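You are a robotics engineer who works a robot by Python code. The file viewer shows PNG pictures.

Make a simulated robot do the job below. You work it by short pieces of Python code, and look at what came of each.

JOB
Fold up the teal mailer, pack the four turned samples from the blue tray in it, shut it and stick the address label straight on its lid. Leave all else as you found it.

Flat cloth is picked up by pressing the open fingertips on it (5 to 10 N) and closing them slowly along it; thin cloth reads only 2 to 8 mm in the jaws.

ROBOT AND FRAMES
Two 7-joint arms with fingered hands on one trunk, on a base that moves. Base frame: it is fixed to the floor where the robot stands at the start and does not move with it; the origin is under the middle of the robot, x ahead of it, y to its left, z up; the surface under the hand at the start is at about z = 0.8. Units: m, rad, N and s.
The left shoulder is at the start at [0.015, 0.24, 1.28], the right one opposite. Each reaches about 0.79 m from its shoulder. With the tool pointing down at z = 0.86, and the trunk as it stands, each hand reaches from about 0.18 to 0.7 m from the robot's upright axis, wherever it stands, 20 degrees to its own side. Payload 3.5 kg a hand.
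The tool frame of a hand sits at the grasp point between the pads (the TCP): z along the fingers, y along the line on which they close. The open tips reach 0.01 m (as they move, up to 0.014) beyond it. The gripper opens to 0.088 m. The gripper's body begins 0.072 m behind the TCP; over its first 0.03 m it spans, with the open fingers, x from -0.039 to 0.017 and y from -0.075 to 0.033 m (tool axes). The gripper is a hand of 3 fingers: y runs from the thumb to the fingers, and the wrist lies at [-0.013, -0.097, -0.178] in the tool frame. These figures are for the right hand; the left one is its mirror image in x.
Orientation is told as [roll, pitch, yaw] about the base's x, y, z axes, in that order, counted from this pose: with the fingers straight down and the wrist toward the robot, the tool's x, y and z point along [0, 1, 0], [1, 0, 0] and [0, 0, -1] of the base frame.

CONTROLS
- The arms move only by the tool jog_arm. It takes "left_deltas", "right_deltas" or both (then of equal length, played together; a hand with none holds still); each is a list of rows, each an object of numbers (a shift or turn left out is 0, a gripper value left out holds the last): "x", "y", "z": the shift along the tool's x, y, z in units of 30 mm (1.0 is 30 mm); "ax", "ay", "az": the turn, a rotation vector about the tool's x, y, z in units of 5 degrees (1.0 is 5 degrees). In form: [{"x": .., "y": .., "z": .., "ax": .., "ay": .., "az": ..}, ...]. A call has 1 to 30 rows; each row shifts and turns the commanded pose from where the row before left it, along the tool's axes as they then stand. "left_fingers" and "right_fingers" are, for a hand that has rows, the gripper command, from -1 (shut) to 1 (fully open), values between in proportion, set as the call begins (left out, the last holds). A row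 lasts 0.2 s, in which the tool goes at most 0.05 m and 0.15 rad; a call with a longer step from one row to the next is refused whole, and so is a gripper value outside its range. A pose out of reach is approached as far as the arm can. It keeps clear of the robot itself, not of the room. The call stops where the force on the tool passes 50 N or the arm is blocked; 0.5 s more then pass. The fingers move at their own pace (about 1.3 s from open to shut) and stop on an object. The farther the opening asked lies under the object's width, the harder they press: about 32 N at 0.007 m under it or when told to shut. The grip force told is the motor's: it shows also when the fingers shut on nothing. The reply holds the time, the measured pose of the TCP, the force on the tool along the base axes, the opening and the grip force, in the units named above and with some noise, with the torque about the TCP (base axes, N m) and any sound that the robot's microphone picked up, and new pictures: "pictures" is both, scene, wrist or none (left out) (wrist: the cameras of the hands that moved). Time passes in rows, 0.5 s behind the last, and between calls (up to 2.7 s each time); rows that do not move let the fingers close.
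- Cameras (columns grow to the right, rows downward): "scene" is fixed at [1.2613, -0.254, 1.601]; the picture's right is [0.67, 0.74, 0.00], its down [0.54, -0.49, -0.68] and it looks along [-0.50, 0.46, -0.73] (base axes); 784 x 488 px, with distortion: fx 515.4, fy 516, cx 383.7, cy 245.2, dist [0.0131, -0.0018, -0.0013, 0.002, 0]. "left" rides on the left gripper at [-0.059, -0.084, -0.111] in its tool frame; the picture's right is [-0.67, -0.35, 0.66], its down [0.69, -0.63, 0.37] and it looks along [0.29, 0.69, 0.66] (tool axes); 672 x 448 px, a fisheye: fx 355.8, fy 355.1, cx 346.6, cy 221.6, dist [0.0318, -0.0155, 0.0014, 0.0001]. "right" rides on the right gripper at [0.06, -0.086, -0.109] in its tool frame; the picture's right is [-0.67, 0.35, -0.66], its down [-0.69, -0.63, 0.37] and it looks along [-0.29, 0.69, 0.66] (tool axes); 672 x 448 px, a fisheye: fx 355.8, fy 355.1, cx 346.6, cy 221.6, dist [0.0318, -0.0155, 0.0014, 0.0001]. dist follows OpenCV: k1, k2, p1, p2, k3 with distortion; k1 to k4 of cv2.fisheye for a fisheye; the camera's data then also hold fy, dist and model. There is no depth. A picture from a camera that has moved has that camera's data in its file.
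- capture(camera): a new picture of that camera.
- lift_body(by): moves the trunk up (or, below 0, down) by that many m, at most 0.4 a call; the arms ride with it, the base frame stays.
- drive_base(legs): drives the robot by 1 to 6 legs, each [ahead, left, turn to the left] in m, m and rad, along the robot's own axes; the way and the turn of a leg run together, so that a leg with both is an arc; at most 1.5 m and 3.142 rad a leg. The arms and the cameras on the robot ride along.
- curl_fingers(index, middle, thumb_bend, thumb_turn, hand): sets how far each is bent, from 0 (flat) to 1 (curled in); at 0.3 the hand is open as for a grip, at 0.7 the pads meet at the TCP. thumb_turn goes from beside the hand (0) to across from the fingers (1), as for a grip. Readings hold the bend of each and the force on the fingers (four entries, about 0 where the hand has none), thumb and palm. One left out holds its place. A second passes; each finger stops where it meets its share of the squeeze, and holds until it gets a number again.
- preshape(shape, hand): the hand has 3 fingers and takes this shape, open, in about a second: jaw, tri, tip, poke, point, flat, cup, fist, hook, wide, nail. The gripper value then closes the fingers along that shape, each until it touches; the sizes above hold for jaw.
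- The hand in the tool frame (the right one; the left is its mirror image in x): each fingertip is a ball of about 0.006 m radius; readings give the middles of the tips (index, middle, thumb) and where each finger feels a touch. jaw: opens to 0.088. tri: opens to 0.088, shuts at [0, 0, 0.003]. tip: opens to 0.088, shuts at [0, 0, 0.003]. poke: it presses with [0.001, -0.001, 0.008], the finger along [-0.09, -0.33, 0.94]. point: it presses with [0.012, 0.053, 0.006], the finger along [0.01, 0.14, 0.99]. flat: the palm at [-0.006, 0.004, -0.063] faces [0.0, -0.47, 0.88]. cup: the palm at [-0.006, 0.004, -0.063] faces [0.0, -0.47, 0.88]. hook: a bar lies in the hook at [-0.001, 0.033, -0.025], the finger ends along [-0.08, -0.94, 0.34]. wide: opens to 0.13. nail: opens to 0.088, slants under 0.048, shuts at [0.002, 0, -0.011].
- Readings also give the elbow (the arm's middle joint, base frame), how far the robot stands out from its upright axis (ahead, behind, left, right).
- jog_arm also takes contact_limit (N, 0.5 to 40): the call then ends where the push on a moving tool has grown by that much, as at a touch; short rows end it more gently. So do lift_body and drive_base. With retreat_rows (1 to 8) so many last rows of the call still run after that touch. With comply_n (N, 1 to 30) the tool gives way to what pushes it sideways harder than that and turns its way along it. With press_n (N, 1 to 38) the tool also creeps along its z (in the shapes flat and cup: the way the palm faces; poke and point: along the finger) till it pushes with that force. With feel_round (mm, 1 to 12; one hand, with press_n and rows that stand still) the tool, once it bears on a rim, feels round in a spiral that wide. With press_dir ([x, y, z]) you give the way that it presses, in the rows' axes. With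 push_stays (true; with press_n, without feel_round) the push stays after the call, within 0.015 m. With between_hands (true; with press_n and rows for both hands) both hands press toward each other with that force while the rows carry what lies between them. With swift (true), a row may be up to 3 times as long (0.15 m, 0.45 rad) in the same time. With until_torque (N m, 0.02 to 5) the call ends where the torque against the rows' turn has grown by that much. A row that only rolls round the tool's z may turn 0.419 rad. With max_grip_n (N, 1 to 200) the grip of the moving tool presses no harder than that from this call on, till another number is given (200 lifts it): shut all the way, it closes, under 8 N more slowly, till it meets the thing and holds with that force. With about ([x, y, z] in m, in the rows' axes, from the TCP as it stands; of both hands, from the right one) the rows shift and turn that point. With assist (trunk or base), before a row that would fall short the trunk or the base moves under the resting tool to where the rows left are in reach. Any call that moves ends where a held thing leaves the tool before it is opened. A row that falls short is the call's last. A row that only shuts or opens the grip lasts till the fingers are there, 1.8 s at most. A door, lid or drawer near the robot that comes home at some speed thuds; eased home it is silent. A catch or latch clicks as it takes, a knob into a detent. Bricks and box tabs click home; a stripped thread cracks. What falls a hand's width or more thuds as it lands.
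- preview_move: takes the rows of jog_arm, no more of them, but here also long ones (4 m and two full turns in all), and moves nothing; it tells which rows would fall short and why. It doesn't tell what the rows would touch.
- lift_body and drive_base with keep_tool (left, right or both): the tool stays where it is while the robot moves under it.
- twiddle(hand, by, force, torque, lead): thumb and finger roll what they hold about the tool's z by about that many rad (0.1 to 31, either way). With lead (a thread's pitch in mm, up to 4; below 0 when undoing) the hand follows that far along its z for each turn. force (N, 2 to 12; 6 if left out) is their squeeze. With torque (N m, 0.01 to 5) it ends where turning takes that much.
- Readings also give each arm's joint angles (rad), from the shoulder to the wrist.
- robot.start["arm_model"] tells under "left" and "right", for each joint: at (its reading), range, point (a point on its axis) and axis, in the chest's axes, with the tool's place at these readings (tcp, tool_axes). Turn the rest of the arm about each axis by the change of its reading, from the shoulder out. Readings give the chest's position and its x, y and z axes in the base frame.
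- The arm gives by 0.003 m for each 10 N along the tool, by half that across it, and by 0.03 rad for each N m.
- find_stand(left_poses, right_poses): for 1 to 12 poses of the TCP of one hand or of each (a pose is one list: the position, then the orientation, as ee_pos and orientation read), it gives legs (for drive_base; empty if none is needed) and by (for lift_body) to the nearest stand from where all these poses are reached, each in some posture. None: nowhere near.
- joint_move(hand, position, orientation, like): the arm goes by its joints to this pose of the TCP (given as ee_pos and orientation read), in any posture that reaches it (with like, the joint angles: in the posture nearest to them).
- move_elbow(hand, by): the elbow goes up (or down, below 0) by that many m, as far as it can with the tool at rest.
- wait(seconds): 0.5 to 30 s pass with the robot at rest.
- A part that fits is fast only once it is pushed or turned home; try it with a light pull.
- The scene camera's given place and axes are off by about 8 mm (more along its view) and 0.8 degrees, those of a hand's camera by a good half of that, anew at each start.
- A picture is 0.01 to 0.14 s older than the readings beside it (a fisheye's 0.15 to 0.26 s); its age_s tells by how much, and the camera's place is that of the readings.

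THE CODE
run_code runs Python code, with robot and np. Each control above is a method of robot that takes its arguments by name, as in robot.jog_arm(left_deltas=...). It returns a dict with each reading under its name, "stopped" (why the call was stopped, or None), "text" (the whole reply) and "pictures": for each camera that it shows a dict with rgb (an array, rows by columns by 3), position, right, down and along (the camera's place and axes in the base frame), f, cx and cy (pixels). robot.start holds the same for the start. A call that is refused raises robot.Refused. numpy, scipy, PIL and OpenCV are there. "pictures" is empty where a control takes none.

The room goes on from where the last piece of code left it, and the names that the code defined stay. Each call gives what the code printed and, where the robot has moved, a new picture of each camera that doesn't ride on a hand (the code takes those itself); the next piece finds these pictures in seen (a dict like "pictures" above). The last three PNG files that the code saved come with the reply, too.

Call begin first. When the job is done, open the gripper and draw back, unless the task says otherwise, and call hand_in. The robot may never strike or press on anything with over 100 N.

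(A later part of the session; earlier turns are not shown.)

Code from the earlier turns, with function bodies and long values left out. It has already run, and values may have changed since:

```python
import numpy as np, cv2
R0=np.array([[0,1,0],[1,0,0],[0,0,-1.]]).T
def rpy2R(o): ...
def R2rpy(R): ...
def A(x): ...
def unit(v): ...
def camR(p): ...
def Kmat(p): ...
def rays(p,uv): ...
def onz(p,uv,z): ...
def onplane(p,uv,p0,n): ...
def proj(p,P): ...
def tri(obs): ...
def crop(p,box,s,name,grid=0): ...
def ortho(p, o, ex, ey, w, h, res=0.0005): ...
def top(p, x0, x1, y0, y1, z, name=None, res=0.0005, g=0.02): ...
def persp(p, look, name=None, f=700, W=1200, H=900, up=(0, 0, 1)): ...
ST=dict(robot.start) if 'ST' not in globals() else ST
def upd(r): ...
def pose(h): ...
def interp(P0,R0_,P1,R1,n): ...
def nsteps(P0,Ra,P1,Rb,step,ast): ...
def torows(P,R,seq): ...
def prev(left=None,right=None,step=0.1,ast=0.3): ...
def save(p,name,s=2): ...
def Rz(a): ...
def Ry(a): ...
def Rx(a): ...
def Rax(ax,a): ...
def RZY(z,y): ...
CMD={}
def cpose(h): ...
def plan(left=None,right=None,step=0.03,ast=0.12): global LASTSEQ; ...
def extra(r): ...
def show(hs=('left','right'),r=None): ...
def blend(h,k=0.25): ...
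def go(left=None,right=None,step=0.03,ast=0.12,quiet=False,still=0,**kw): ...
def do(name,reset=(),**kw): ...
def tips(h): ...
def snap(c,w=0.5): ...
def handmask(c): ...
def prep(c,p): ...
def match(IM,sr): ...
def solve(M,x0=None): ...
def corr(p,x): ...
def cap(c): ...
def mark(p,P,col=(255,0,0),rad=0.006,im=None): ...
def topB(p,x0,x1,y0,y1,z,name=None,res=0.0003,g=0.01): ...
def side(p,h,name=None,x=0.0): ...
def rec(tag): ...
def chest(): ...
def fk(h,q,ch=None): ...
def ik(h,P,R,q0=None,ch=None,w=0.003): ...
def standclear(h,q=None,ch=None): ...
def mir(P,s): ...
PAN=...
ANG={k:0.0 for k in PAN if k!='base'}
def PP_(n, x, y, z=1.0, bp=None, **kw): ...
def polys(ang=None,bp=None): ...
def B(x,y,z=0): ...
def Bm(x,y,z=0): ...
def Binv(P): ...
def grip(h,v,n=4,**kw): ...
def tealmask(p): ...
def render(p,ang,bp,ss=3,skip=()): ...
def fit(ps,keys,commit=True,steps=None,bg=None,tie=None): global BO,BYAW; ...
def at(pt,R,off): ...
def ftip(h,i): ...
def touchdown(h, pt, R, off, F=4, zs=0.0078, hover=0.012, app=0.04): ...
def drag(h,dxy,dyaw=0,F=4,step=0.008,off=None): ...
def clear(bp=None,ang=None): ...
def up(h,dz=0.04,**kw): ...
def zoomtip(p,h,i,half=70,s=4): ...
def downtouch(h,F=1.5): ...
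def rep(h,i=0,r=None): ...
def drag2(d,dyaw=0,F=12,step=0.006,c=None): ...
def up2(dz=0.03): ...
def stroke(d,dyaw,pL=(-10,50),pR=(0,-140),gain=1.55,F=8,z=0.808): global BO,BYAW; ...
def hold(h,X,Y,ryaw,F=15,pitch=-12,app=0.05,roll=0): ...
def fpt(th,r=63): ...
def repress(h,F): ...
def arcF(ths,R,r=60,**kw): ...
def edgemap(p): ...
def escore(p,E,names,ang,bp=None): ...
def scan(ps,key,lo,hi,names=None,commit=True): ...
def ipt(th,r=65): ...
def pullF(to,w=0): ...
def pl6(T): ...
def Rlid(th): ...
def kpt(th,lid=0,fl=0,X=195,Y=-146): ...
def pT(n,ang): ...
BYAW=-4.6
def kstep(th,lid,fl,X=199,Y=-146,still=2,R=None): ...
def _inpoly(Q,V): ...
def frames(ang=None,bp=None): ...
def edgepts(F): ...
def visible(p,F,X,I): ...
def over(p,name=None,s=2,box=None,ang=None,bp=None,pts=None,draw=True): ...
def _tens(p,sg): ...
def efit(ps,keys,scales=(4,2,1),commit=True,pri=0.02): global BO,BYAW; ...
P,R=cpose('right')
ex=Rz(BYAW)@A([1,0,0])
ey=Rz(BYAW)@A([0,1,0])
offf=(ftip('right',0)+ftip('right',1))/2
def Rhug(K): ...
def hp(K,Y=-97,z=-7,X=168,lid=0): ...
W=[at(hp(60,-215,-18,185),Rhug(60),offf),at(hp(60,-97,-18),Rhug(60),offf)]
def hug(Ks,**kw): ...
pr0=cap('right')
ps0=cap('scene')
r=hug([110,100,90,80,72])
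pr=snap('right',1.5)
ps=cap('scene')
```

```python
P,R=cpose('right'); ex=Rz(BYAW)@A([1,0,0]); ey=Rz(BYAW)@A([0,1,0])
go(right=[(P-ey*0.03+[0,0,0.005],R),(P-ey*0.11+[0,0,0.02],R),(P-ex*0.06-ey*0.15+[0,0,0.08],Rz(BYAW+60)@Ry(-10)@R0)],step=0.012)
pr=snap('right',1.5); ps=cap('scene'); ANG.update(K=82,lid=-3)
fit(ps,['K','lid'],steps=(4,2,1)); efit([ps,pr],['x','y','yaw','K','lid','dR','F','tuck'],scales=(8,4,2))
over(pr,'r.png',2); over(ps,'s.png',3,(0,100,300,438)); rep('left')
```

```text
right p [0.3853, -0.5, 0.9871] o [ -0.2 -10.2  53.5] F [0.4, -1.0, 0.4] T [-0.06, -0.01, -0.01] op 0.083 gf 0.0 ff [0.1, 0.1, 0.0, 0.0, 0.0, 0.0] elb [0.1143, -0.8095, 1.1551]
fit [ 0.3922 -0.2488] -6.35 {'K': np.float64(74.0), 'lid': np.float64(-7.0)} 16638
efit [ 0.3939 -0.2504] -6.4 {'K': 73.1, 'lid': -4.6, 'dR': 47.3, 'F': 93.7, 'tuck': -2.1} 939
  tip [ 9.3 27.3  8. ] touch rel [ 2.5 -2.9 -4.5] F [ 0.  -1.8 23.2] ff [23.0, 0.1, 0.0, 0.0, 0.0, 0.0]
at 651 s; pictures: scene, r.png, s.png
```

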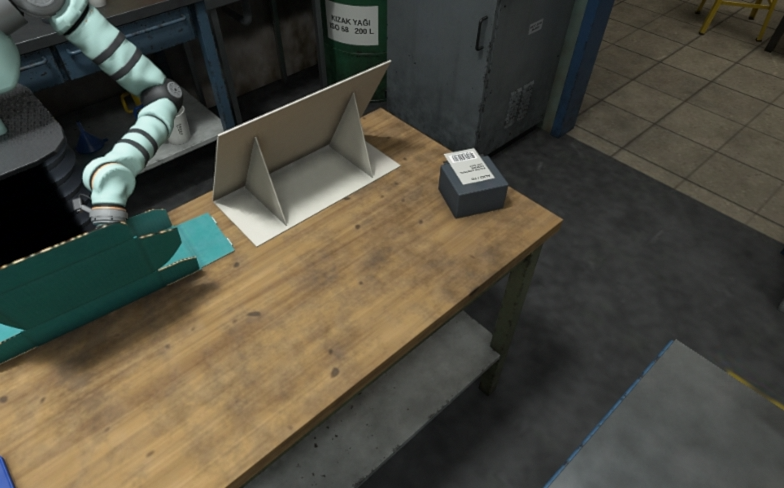

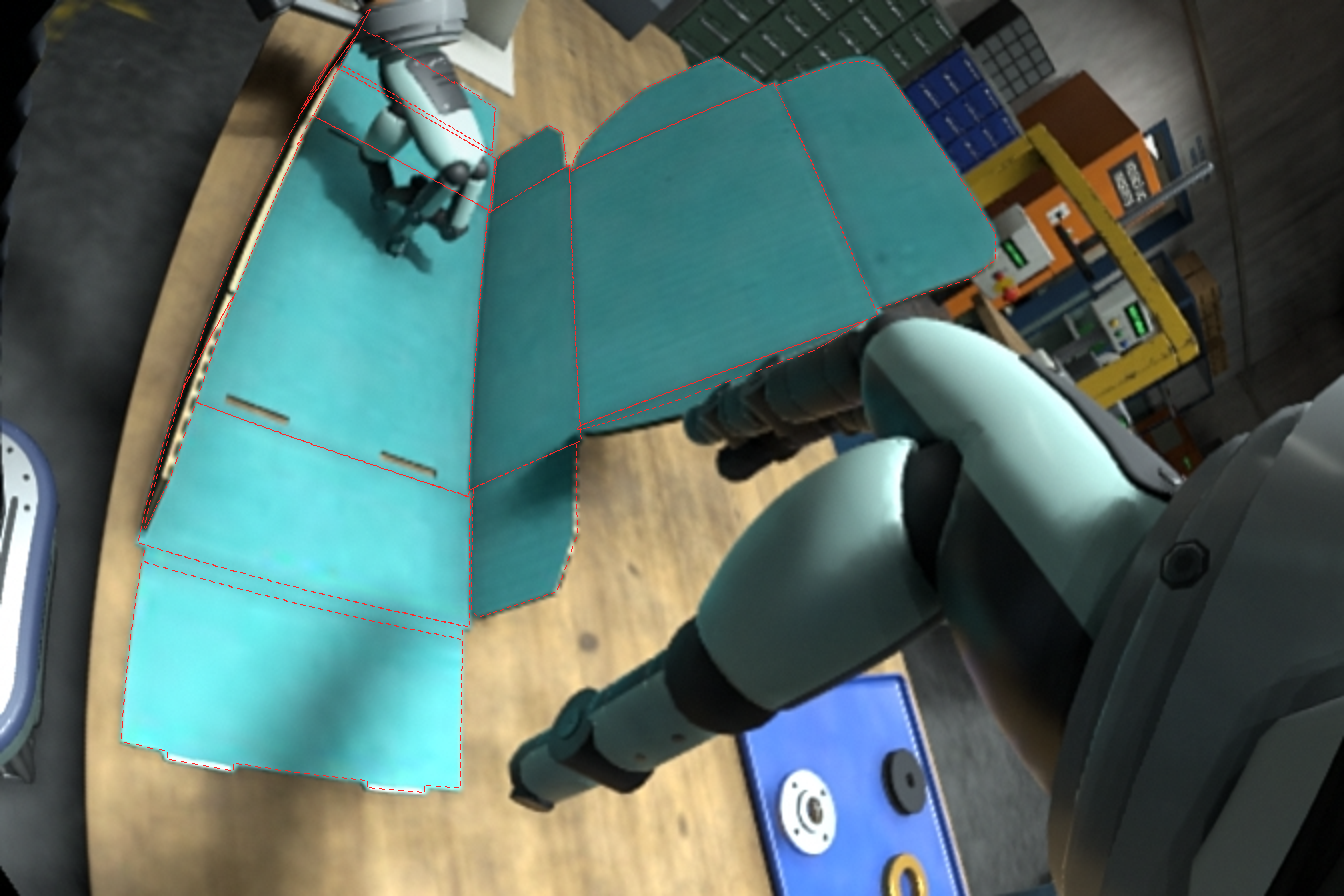

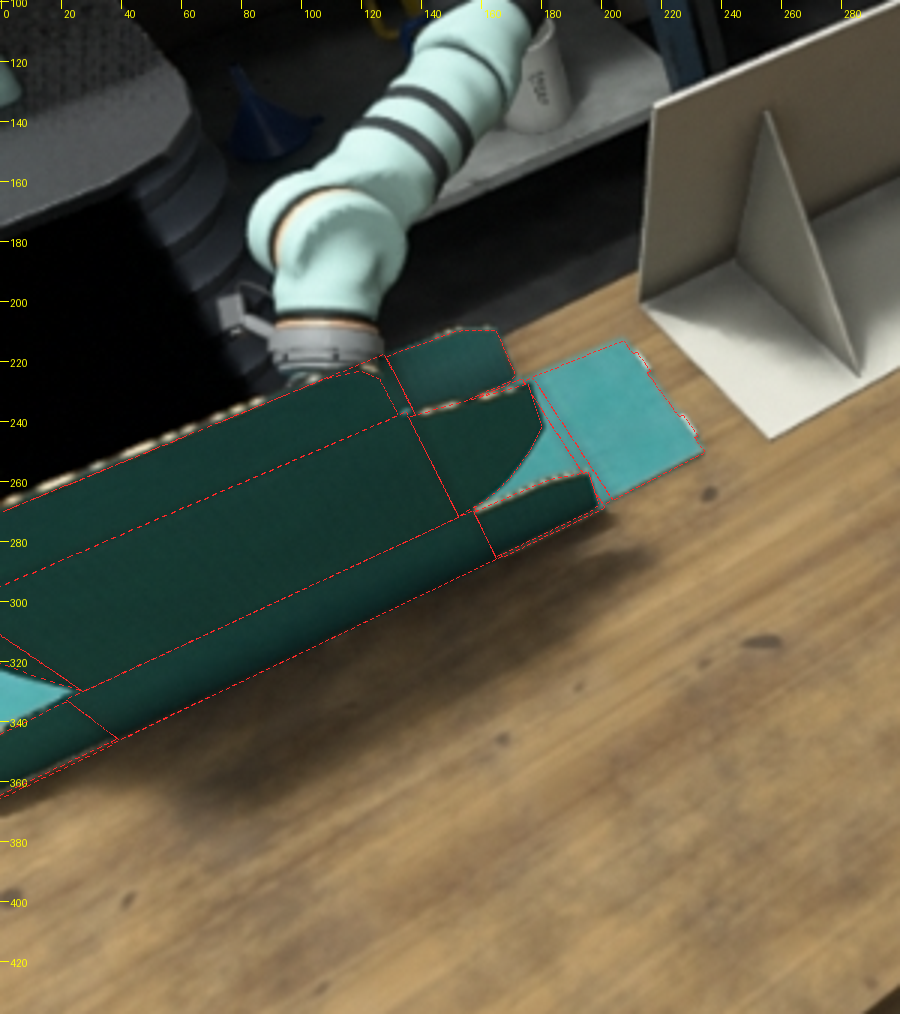

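```python
lib10=r'''
# rough hand models (right hand, tool frame, mm): chains of (x,y,z,r)
_IDX={'jaw':[(10,32,-70,8),(8,45,-32,7),(6,49,-10,6),(5,49.5,2,6)],'point':[(10,32,-70,8),(11,49,-35,7),(12,53,-13,6),(12,53.4,0,6)],
      'poke':[(10,32,-70,8),(6,16,-32,7),(3,5,-11,6),(1.5,0,3,6)],'flat':[(10,32,-70,8),(9,60,-42,7),(9,73,-27,6),(9,80,-19,6)],
      'nail':[(10,32,-70,8),(5,52,-37,7),(2,42,-17,6),(0,28,-11,6.5)],'shut':[(10,32,-70,8),(8,28,-30,7),(6,14,-10,6),(5,6,3,6)],'curl':[(10,32,-70,8),(7,24,-26,7),(5,0,-27,6),(4,-4,-48,6)],
      'wide':[(10,32,-70,8),(8,58,-41,7),(6,67,-22,6),(5,70,-11,6)]}
_MID={'jaw':[(-10,30,-72,8),(-9,45,-31,7),(-9,50,-9,6),(-9,50,3,6)],'curl':[(-10,30,-72,8),(-8,25,-25,7),(-8,1,-26,6),(-7,-3,-39,6)],'flat':[(-10,30,-72,8),(-9,63,-43,7),(-9,80,-25,6),(-9,89,-16,6)],
      'shut':[(-10,30,-72,8),(-9,28,-30,7),(-9,14,-10,6),(-9,6,3,6)],'wide':[(-10,30,-72,8),(-9,59,-41,7),(-9,68,-22,6),(-9,72,-11,6)]}
_THB={'jaw':[(8,-17,-85,10),(6,-23,-68,15),(3,-35,-45,10),(1,-44,-16,7.5),(0,-50,1,6.5)],'nail':[(8,-17,-85,10),(6,-24,-68,15),(3,-39,-46,10),(1,-46,-20,7.5),(0,-29,-11,7)],
      'wide':[(8,-17,-85,10),(6,-28,-70,15),(3,-45,-52,10),(1,-61,-28,7.5),(0,-71,-13,6.5)],'poke':[(8,-17,-85,10),(6,-22,-68,15),(4,-37,-45,10),(4,-15,-23,7.5),(5,-3,-33,6.5)],
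      'point':[(8,-17,-85,10),(9,-12,-68,15),(11,-10,-44,10),(13,8,-23,7.5),(14,26,-23,6.5)],'shut':[(8,-17,-85,10),(6,-17,-68,15),(3,-20,-43,10),(1,-13,-15,7.5),(0,-7,3,6.5)],
      'flat':[(10,-17,-85,10),(20,-3,-76,15),(29,17,-62,10),(33,35,-48,7.5),(34,48,-39,6.5)]}
def handpts(h,P,R,idx='jaw',mid='jaw',thb='jaw'):
    ch={'index':_IDX[idx],'middle':_MID[mid],'thumb':_THB[thb],'palmA':[(9,28,-73,10),(8,-5,-90,13),(4,-38,-106,15)],'palmB':[(-12,27,-74,10),(-12,-5,-90,13),(-14,-38,-106,15)],
        'cam':[(20,-68,-125,8),(60,-90,-114,19)],'wrist':[(-13,-70,-143,38),(-13,-97,-178,46)]}
    c=A([-11,-52,-119]); u=A([1,0,0]); w=A([0,.78,-.62]); ch['flange']=[(*(c+31*(np.cos(a)*u+np.sin(a)*w)),10) for a in np.linspace(0,2*np.pi,9)]
    X=[];N=[]
    for n,c in ch.items():
        c=A(c)
        for j,(a,b) in enumerate(zip(c[:-1],c[1:])):
            k=max(2,int(np.linalg.norm(b[:3]-a[:3])/4)); X.append(np.linspace(a,b,k+1)); N+=[n+(str(j) if n in('index','middle','thumb') else '')]*(k+1)
    X=np.concatenate(X)/1000
    if h=='left': X[:,0]*=-1
    return P+X[:,:3]@R.T,X[:,3],np.array(N)
def pdist(X,F,n):
    R,t=F[n]; L=(X-t)@R*1000; V=A(PAN[n][3]); a=V; b=np.roll(V,-1,0); d=b-a
    s=np.clip(((L[:,None,:2]-a)*d).sum(2)/(d*d).sum(1),0,1); e=np.linalg.norm(L[:,None,:2]-a-s[...,None]*d,axis=2).min(1)
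    e[_inpoly(L[:,:2],V)]=0; return np.hypot(e,L[:,2]-1)-1.2
def chk(h,T,shape=('jaw','jaw','jaw'),ang=None,lim=6,other=None,tag=''):
    X,r,N=handpts(h,T[0],T[1],*shape); F=frames(ang); out={}
    D={n:pdist(X,F,n)-r*1000 for n in PAN}
    ontab=(X[:,0]>0.275)&(X[:,0]<0.9); D['table']=np.where(ontab,(X[:,2]-0.8-r)*1000,(np.hypot(0.281-X[:,0],np.maximum(X[:,2]-0.8,0))-r)*1000)
    if other is not None:
        Y,ry,_=handpts('left' if h=='right' else 'right',other[0][0],other[0][1],*other[1]); D['other']=(np.linalg.norm(X[:,None]-Y[None],axis=2)-r[:,None]-ry[None]).min(1)*1000-10
    for n,d in D.items():
        for part in np.unique(N[d<lim]): out[f'{part}-{n}']=round(float(d[N==part].min()))
    print(tag,out); return out
'''
open('lib10.py','w').write(lib10); exec(lib10)
print('old'); 
for k in (80,100,120): chk('right',at(hp(k),Rhug(k),offf),ang=dict(K=k,lid=0),tag=k)
def Rhug(K): return Rz(BYAW)@Ry(np.interp(K,[70,120],[18,2]))@Rz(28)@Rx(66)@R0
print('new')
for k in (73,90,105,122,126): chk('right',at(hp(k),Rhug(k),offf),('jaw','jaw','wide'),ang=dict(K=k,lid=0),tag=k)
for X,yw,pt in ((-12,-35,-15),(-20,-40,-15),(-20,-45,-12)):
    chk('left',at(Bm(X,20,8),Rz(BYAW+yw)@Ry(pt)@R0,A([-.002,-.003,0])),('poke','curl','poke'),ang=dict(K=124,lid=2),lim=12,tag=(X,yw),other=(at(hp(124),Rhug(124),offf),('jaw','jaw','wide')))
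```

```text
old
80 {'middle2-K': 5, 'index1-lid': 2, 'index2-lid': 2, 'middle1-lid': 1, 'middle2-lid': 0, 'index1-dR': 2, 'index2-dR': 3, 'middle1-dR': 1, 'middle2-dR': 0, 'thumb0-dR': -4, 'thumb1-dR': -4}
100 {'middle2-K': 5, 'index1-lid': 5, 'index2-lid': 3, 'middle1-lid': 0, 'middle2-lid': -2, 'index1-dR': 5, 'index2-dR': 6, 'middle1-dR': 0, 'middle2-dR': 0, 'thumb0-dR': -7, 'thumb1-dR': -13, 'thumb2-dR': 6}
120 {'middle2-K': 5, 'index2-lid': 5, 'middle1-lid': 0, 'middle2-lid': -3, 'middle1-dR': 0, 'middle2-dR': -1, 'thumb0-dR': 4, 'thumb1-dR': -10, 'thumb2-dR': -5}
new
73 {'index1-lid': 4, 'index2-lid': 0, 'middle2-lid': 2, 'index1-dR': 5, 'index2-dR': 5, 'middle2-dR': 5}
90 {'middle2-K': 6, 'index2-lid': 1, 'middle2-lid': 1, 'middle2-dR': 4}
105 {'middle2-K': 5, 'index2-lid': 2, 'middle2-lid': 0, 'middle2-dR': 3}
122 {'middle2-K': 5, 'index2-lid': 3, 'middle1-lid': 5, 'middle2-lid': -2, 'middle1-dR': 5, 'middle2-dR': 2}
126 {'middle2-K': 5, 'index2-lid': 4, 'middle1-lid': 5, 'middle2-lid': -2, 'middle1-dR': 5, 'middle2-dR': 2}
(-12, -35) {'index2-base': -2, 'flange-F': 3, 'index0-lid': 10, 'middle0-lid': 1, 'palmA-lid': 9, 'palmB-lid': 0, 'index2-table': 0}
(-20, -40) {'index2-base': -2, 'flange-F': 4, 'palmA-F': 11, 'thumb0-F': 7, 'thumb1-F': 7, 'thumb2-F': 8, 'middle0-lid': 8, 'palmB-lid': 6, 'index2-table': 0}
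(-20, -45) {'index2-base': -3, 'flange-F': 5, 'thumb0-F': 11, 'thumb1-F': 11, 'thumb2-F': 12, 'flange-lid': 7, 'middle0-lid': 6, 'palmB-lid': 4, 'wrist-lid': 7, 'wrist-tuck': 7, 'wrist-dL': 7, 'index2-table': 0}
at 651 s; pictures: none, as the robot has not moved
```

```python
CMD['left']=pose('left'); up('left',0.015,quiet=True,step=0.008); do('preshape',shape='poke',hand='left'); 
hold('left',-22,15,-43,F=22,pitch=-13,app=0.012)
do('curl_fingers',hand='right',thumb_bend=0.0); do('wait',seconds=0.6); print(ST['right_fingertips'])
offf=(ftip('right',0)+ftip('right',1))/2
pr=cap('right'); ps=cap('scene'); efit([ps,pr],['x','y','yaw','K','lid','F'],scales=(3,1.5))
K0=ANG['K']
W=[at(hp(K0,-215,-30,190),Rhug(K0),offf),at(hp(K0,-150,-20,175),Rhug(K0),offf),at(hp(K0,-95,-16),Rhug(K0),offf)]
for T in W: chk('right',T,('jaw','jaw','wide'))
prev(right=W+[at(hp(k),Rhug(k),offf) for k in (80,100,124)])
```

```text
>> stopped in row 2 (left hand): the force on the tool changed by as much as was asked; the commanded pose now lies on the row's line, as far along as the tool got
left p [0.376, -0.2285, 0.8105] o [  0.2 -12.6 -49. ] F [-1.8, 5.0, 22.3] T [-0.11, 0.03, -0.05] op 0.0005 gf 0.0 ff [21.0, 0.0, 0.0, 0.0, 0.0, 0.0] elb [0.1263, 0.1084, 0.981]
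  tip [-21.4  19.3   8.5] touch rel [ 1.2 -5.6 -5.6] F [-2.3  4.8 22.3] ff [21.0, 0.0, 0.0, 0.0, 0.0, 0.0]
[[0.0051, 0.0486, 0.0017], [-0.0086, 0.0489, 0.004], [-0.0013, -0.0647, -0.0064]]
efit [ 0.394  -0.2498] -6.3 {'K': 72.0, 'lid': -3.1, 'F': 94.4} 974
 {}
 {}
 {}
every row is in reach
right fingertips at the last pose, as now bent (base frame): [[0.416, -0.348, 0.888], [0.417, -0.351, 0.874], [0.314, -0.399, 0.888]]
at 659 s; pictures: scene
```

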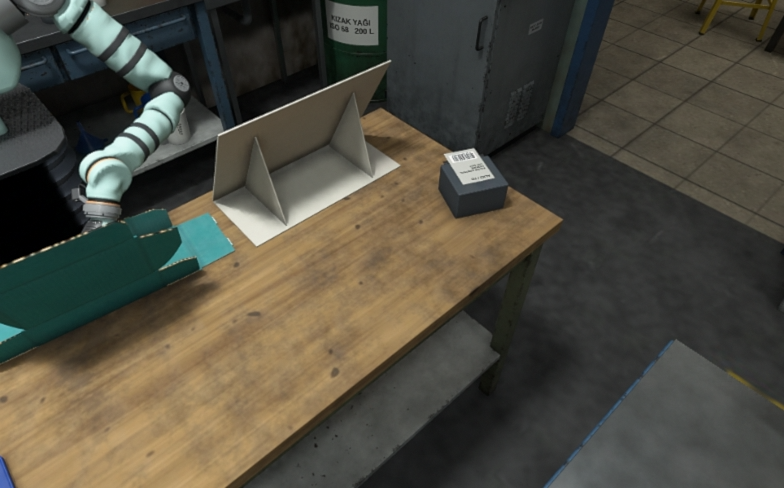

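```python
go(right=W[0],quiet=True); go(right=W[1:],step=0.01,quiet=True); rep('right',1)
def hp(K,Y=-95,z=-7,X=168,lid=0): return PP_('lid',X,Y,z,K=K,lid=lid)
r=hug([K0,82,92,102]); rep('right',1,r)
if np.linalg.norm(ST['right_contact_force'])<6:
    r=hug([110,117,124]); rep('right',1,r); rep('left')
pr0=cap('right'); ps0=cap('scene')
r=hug([110,100,90,80,74]); rep('right',1,r)
pr=snap('right',1.5); ps=cap('scene')
ANG.update(K=120,lid=2); efit([ps0,pr0],['x','y','yaw','K','lid'],scales=(8,4,2)); over(pr0,'r0.png',2)
ANG.update(K=86,lid=0); efit([ps,pr],['x','y','yaw','K','lid','dR','F'],scales=(8,4,2)); over(pr,'r.png',2); over(ps,'s.png',3,(0,100,300,438))
```

```text
tip [120.7 -96.5  76.9] touch rel None F [-0.4 -0.1 -0.2] ff [0.0, 0.0, 0.0, 0.0, 0.1, 0.0]
  tip [ 68.7 -96.5  85. ] touch rel [-5.8 -0.6 -2.7] F [1.4 0.8 0.3] ff [0.3, 0.8, 0.0, 0.1, 0.1, 0.0]
  tip [ 37.6 -95.5  75. ] touch rel [-4.3 -1.  -2.2] F [ 2.   0.1 -0.4] ff [0.0, 2.0, 0.0, 0.0, 0.0, 0.0]
  tip [-26.9  17.9   7.9] touch rel [ 2.1 -5.4 -4.5] F [-5.7  1.  22.3] ff [22.9, 0.1, 0.2, 0.0, 0.0, 0.1]
  tip [111.1 -96.7  80.8] touch rel None F [0.7 0.5 0.2] ff [0.0, 0.1, 0.0, 0.0, 0.1, 0.0]
efit [ 0.3904 -0.2496] -7.2 {'K': 117.5, 'lid': 5.2} 533
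efit [ 0.3907 -0.2504] -5.8 {'K': 85.5, 'lid': 0.1, 'dR': 43.5, 'F': 96.7} 537
at 675 s; pictures: scene, r0.png, r.png, s.png
```

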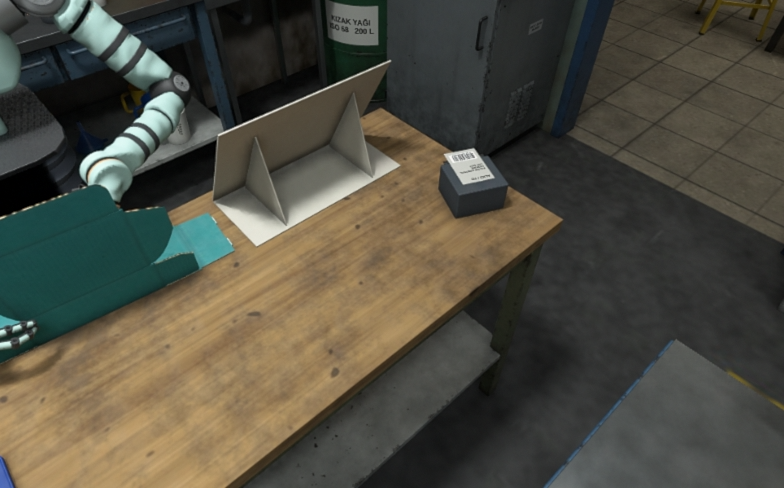

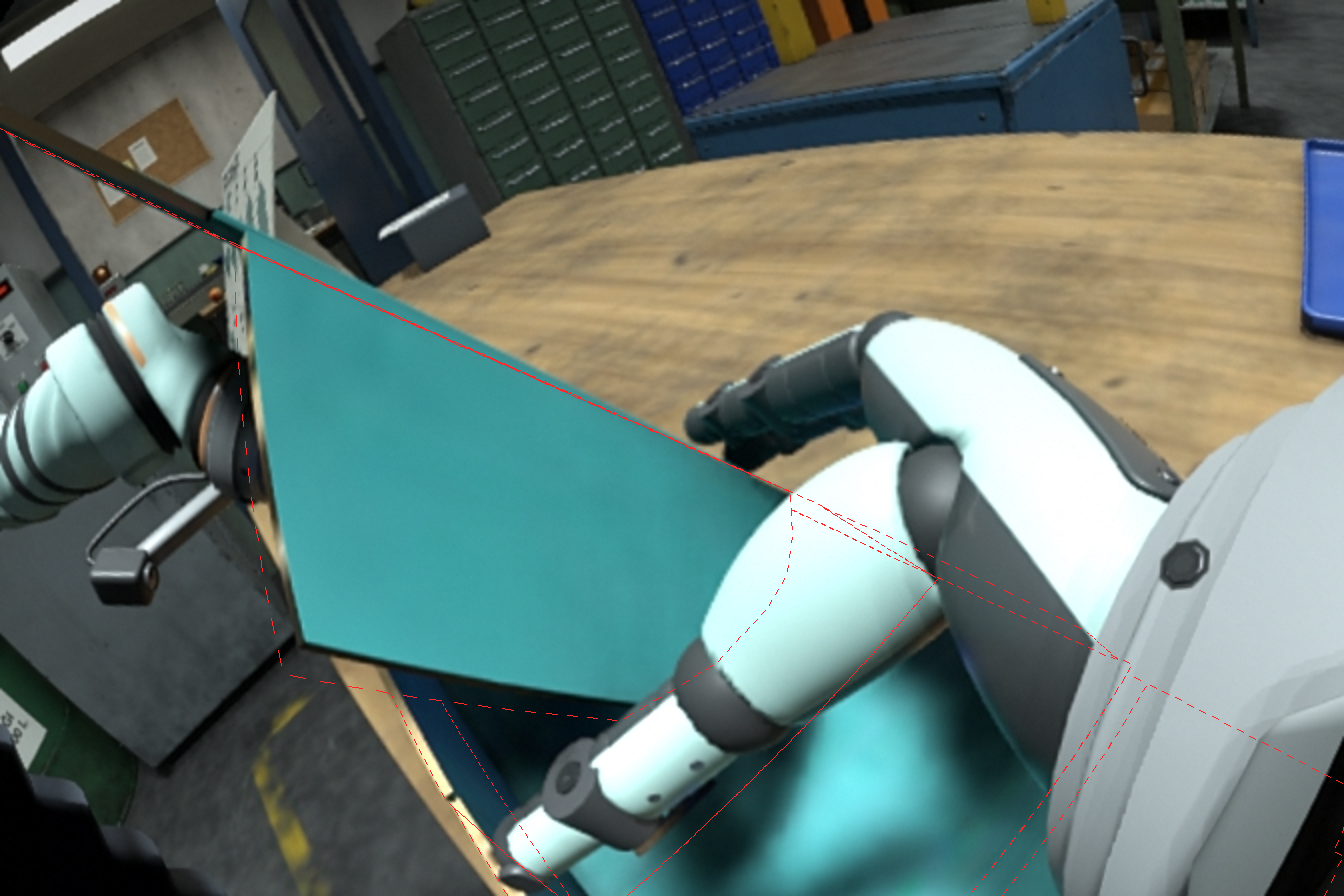

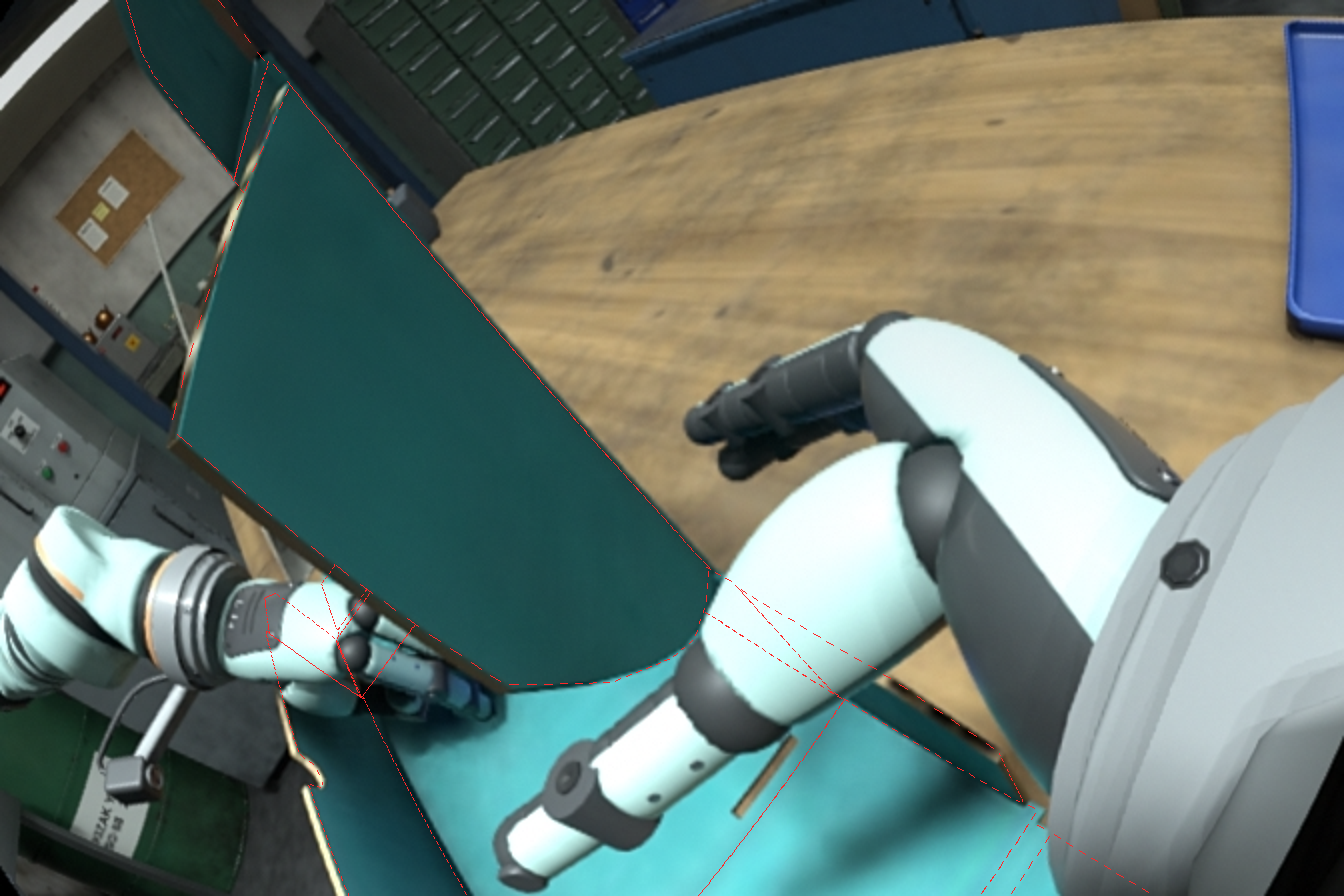

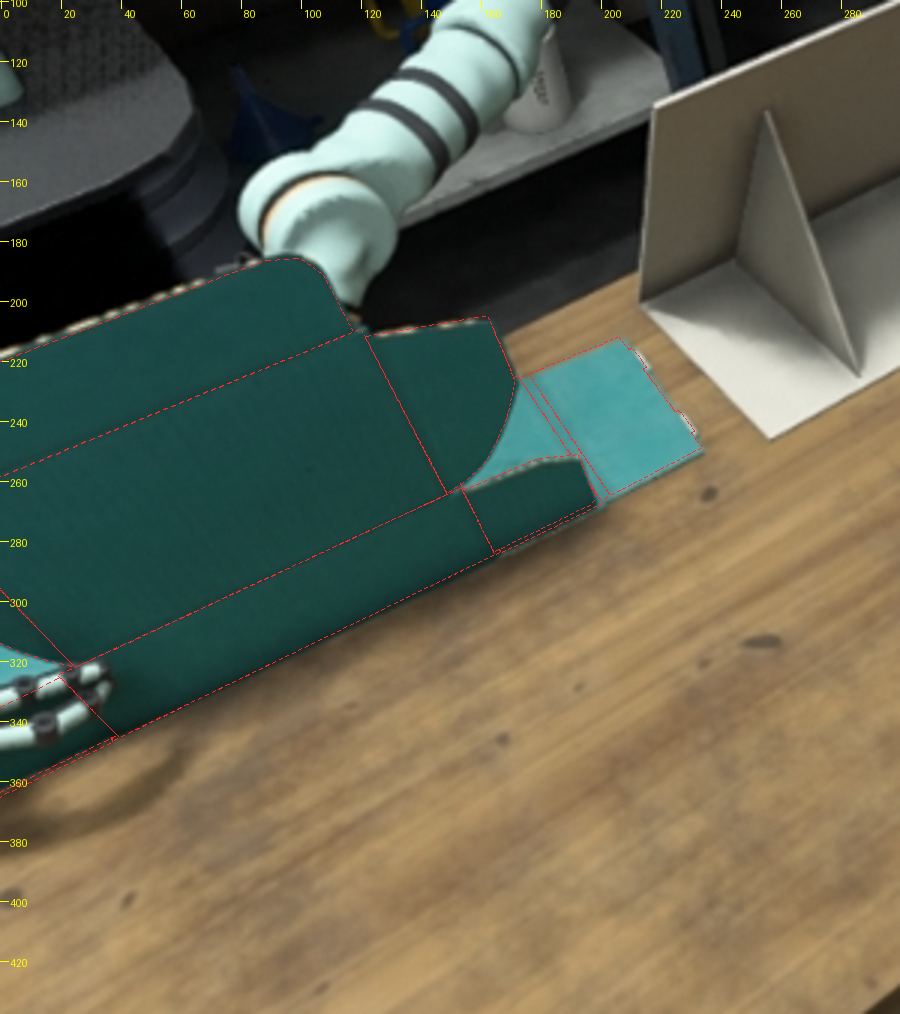

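```python
P,R=cpose('right'); ex=Rz(BYAW)@A([1,0,0]); ey=Rz(BYAW)@A([0,1,0])
go(right=[(P+ex*0.01-ey*0.11+[0,0,0.02],R),(P-ex*0.10-ey*0.16+[0,0,0.07],Rz(BYAW+60)@Ry(-10)@R0)],step=0.015)
do('preshape',shape='point',hand='right'); pr=snap('right',1.5); ps=cap('scene'); print(ST['right_fingertips'])
efit([ps,pr],['x','y','yaw','K','lid','dR','F','eFR','eKR'],scales=(4,2,1)); over(pr,'r.png',2)
offi=ftip('right',0); PT=('point','curl','point'); LH=(pose('left'),('poke','curl','poke'))
def earpt(n,th,r=54,zh=42,z=-6.5):
    s=1 if n[2]=='L' else -1; x=(77.5+zh)*(1 if n[1]=='K' else -1)
    return PP_(n,x,s*(117+r),z,**{n:th})
def Rear(n,th,rho=50):
    s=1 if n[2]=='L' else -1
    psi=np.interp(th,[0,115],[-25,0]) if n[1]=='F' else np.interp(th,[0,115],[25,10])
    return Rz(BYAW-s*psi)@Rx(-s*rho)@R0
for th in (-10,0,30,60,90,118): chk('right',at(earpt('eFR',th),Rear('eFR',th),offi),PT,ang={'eFR':max(th,0)},tag=th,other=LH)
for th in (-10,0,30,60,90,118): chk('right',at(earpt('eKR',th),Rear('eKR',th),offi),PT,ang={'eKR':max(th,0),'eFR':88},tag=th,other=LH)
Rv=Rz(BYAW+20)@Ry(10)@Rx(15)@R0
for th in (100,90,76): chk('right',at(PP_('F',-140,-95,8,F=th),Rv,offi),PT,ang={'F':min(th,95)},tag=th,other=LH)
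```

```text
right p [0.3349, -0.5244, 0.971] o [ 0.2 -9.9 54.2] F [0.1, 0.6, 1.0] T [-0.03, -0.03, -0.02] op 0.0999 gf 0.0 ff [0.0, 0.0, 0.0, 0.0, 0.1, 0.0] elb [0.0493, -0.8128, 1.1359]
[[0.0124, 0.0531, 0.0001], [-0.0088, -0.0054, -0.0487], [0.0149, 0.0267, -0.023]]
efit [ 0.3931 -0.2507] -6.3 {'K': 86.7, 'lid': -0.3, 'dR': 43.2, 'F': 94.4, 'eFR': 0.4, 'eKR': 1.8} 1046
-10 {}
0 {'index1-eFR': 5, 'index2-eFR': 0}
30 {'index2-eFR': 0}
60 {'index2-eFR': 1}
90 {'index2-eFR': 1}
118 {'thumb2-F': -7, 'thumb3-F': -4, 'index2-eFR': 1, 'thumb2-eFR': -8, 'thumb3-eFR': -8}
-10 {'thumb3-eKR': -1}
0 {'index1-eKR': 4, 'index2-eKR': 1, 'thumb3-eKR': 6}
30 {'index2-eKR': 1, 'thumb3-eKR': 6}
60 {'index2-eKR': 1}
90 {'index2-eKR': 1}
118 {'thumb2-eFR': -4, 'thumb3-eFR': -4, 'index2-eKR': 0}
100 {'index2-F': 6, 'middle0-eFR': 6, 'middle1-eFR': 6}
90 {'index1-F': 3, 'index2-F': 0}
76 {'index1-F': 6, 'index2-F': 0}
at 683 s; pictures: scene, r.png
```

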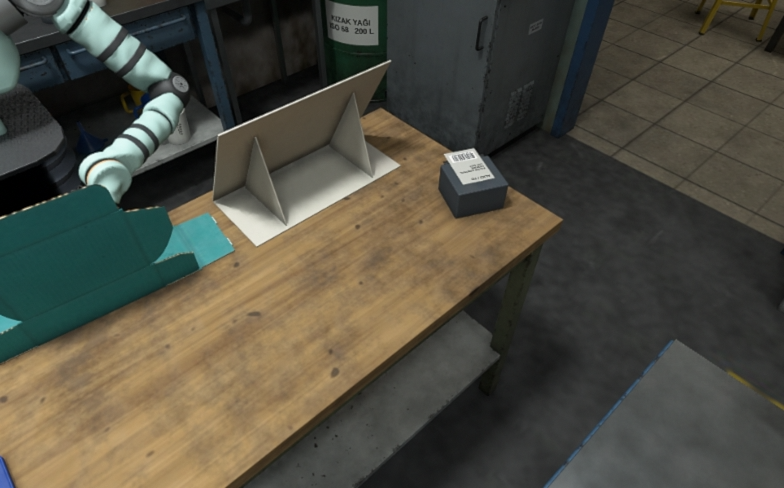

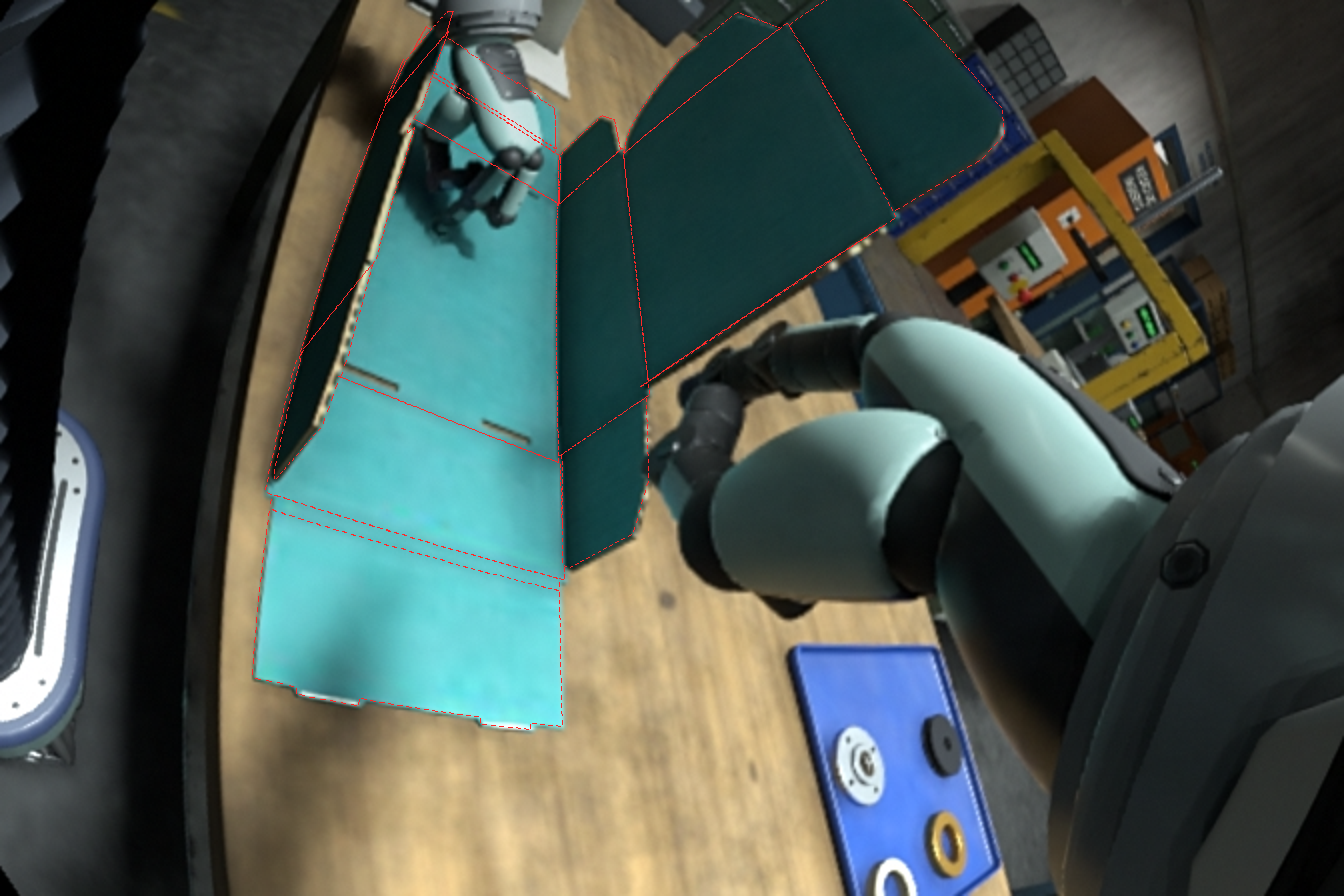

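```python
def Rear(n,th,rho=50):
    s=1 if n[2]=='L' else -1
    psi=np.interp(th,[0,60,115],[-20,5,35]) if n[1]=='F' else np.interp(th,[0,115],[20,35])
    return Rz(BYAW-s*psi)@Rx(-s*rho)@R0
for th in (-10,0,30,60,90,118): chk('right',at(earpt('eFR',th,57),Rear('eFR',th),offi),PT,ang={'eFR':max(th,0)},tag=th,other=LH)
for th in (-10,0,30,60,90,118): chk('right',at(earpt('eKR',th,62),Rear('eKR',th),offi),PT,ang={'eKR':max(th,0),'eFR':88},tag=th,other=LH)
def wpt(th): return PP_('F',-139,-92,8,F=th)
prev(right=[at(wpt(106)+[0,0,0.04],Rv,offi),at(wpt(106),Rv,offi),at(wpt(76),Rv,offi)])
go(right=[at(wpt(106)+[0,0,0.04],Rv,offi)],quiet=True); go(right=at(wpt(106),Rv,offi),step=0.008,quiet=True); rep('right')
r=go(right=[at(wpt(t),Rv,offi) for t in (95,85,77)],step=0.005,still=3,quiet=True); rep('right',0,r)
go(right=[at(wpt(t),Rv,offi) for t in (90,104)]+[at(wpt(104)+[0,0,0.045],Rv,offi)],step=0.008,quiet=True)
pr=snap('right',2); pl=cap('left'); ANG['F']=88; efit([pr,pl],['F'],scales=(6,3,1.5)); over(pr,'r.png',2)
```

```text
-10 {}
0 {'index1-eFR': 5, 'index2-eFR': 0}
30 {'index2-eFR': 0}
60 {'index2-eFR': 0}
90 {'index2-eFR': 1}
118 {'index2-eFR': 1}
-10 {'thumb3-eKR': 4}
0 {'index1-eKR': 3, 'index2-eKR': 1}
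30 {'index2-eKR': 1}
60 {'index2-eKR': 1}
90 {'index2-eKR': 0}
118 {'index1-eKR': 5, 'index2-eKR': 0}
every row is in reach
right fingertips at the last pose, as now bent (base frame): [[0.299, -0.333, 0.863], [0.257, -0.377, 0.913], [0.277, -0.341, 0.89]]
  tip [-54.3 -91.6  57.7] touch rel None F [ 0.4 -0.5 -0.5] ff [0.1, 0.0, 0.0, 0.0, 0.1, 0.0]
  tip [-83.6 -93.   63.4] touch rel [-5.3  0.9 -0. ] F [ 0.8  0.1 -0.2] ff [1.0, 0.0, 0.0, 0.1, 0.0, 0.1]
efit [ 0.3931 -0.2507] -6.3 {'F': 84.2} 519
at 694 s; pictures: scene, r.png
```

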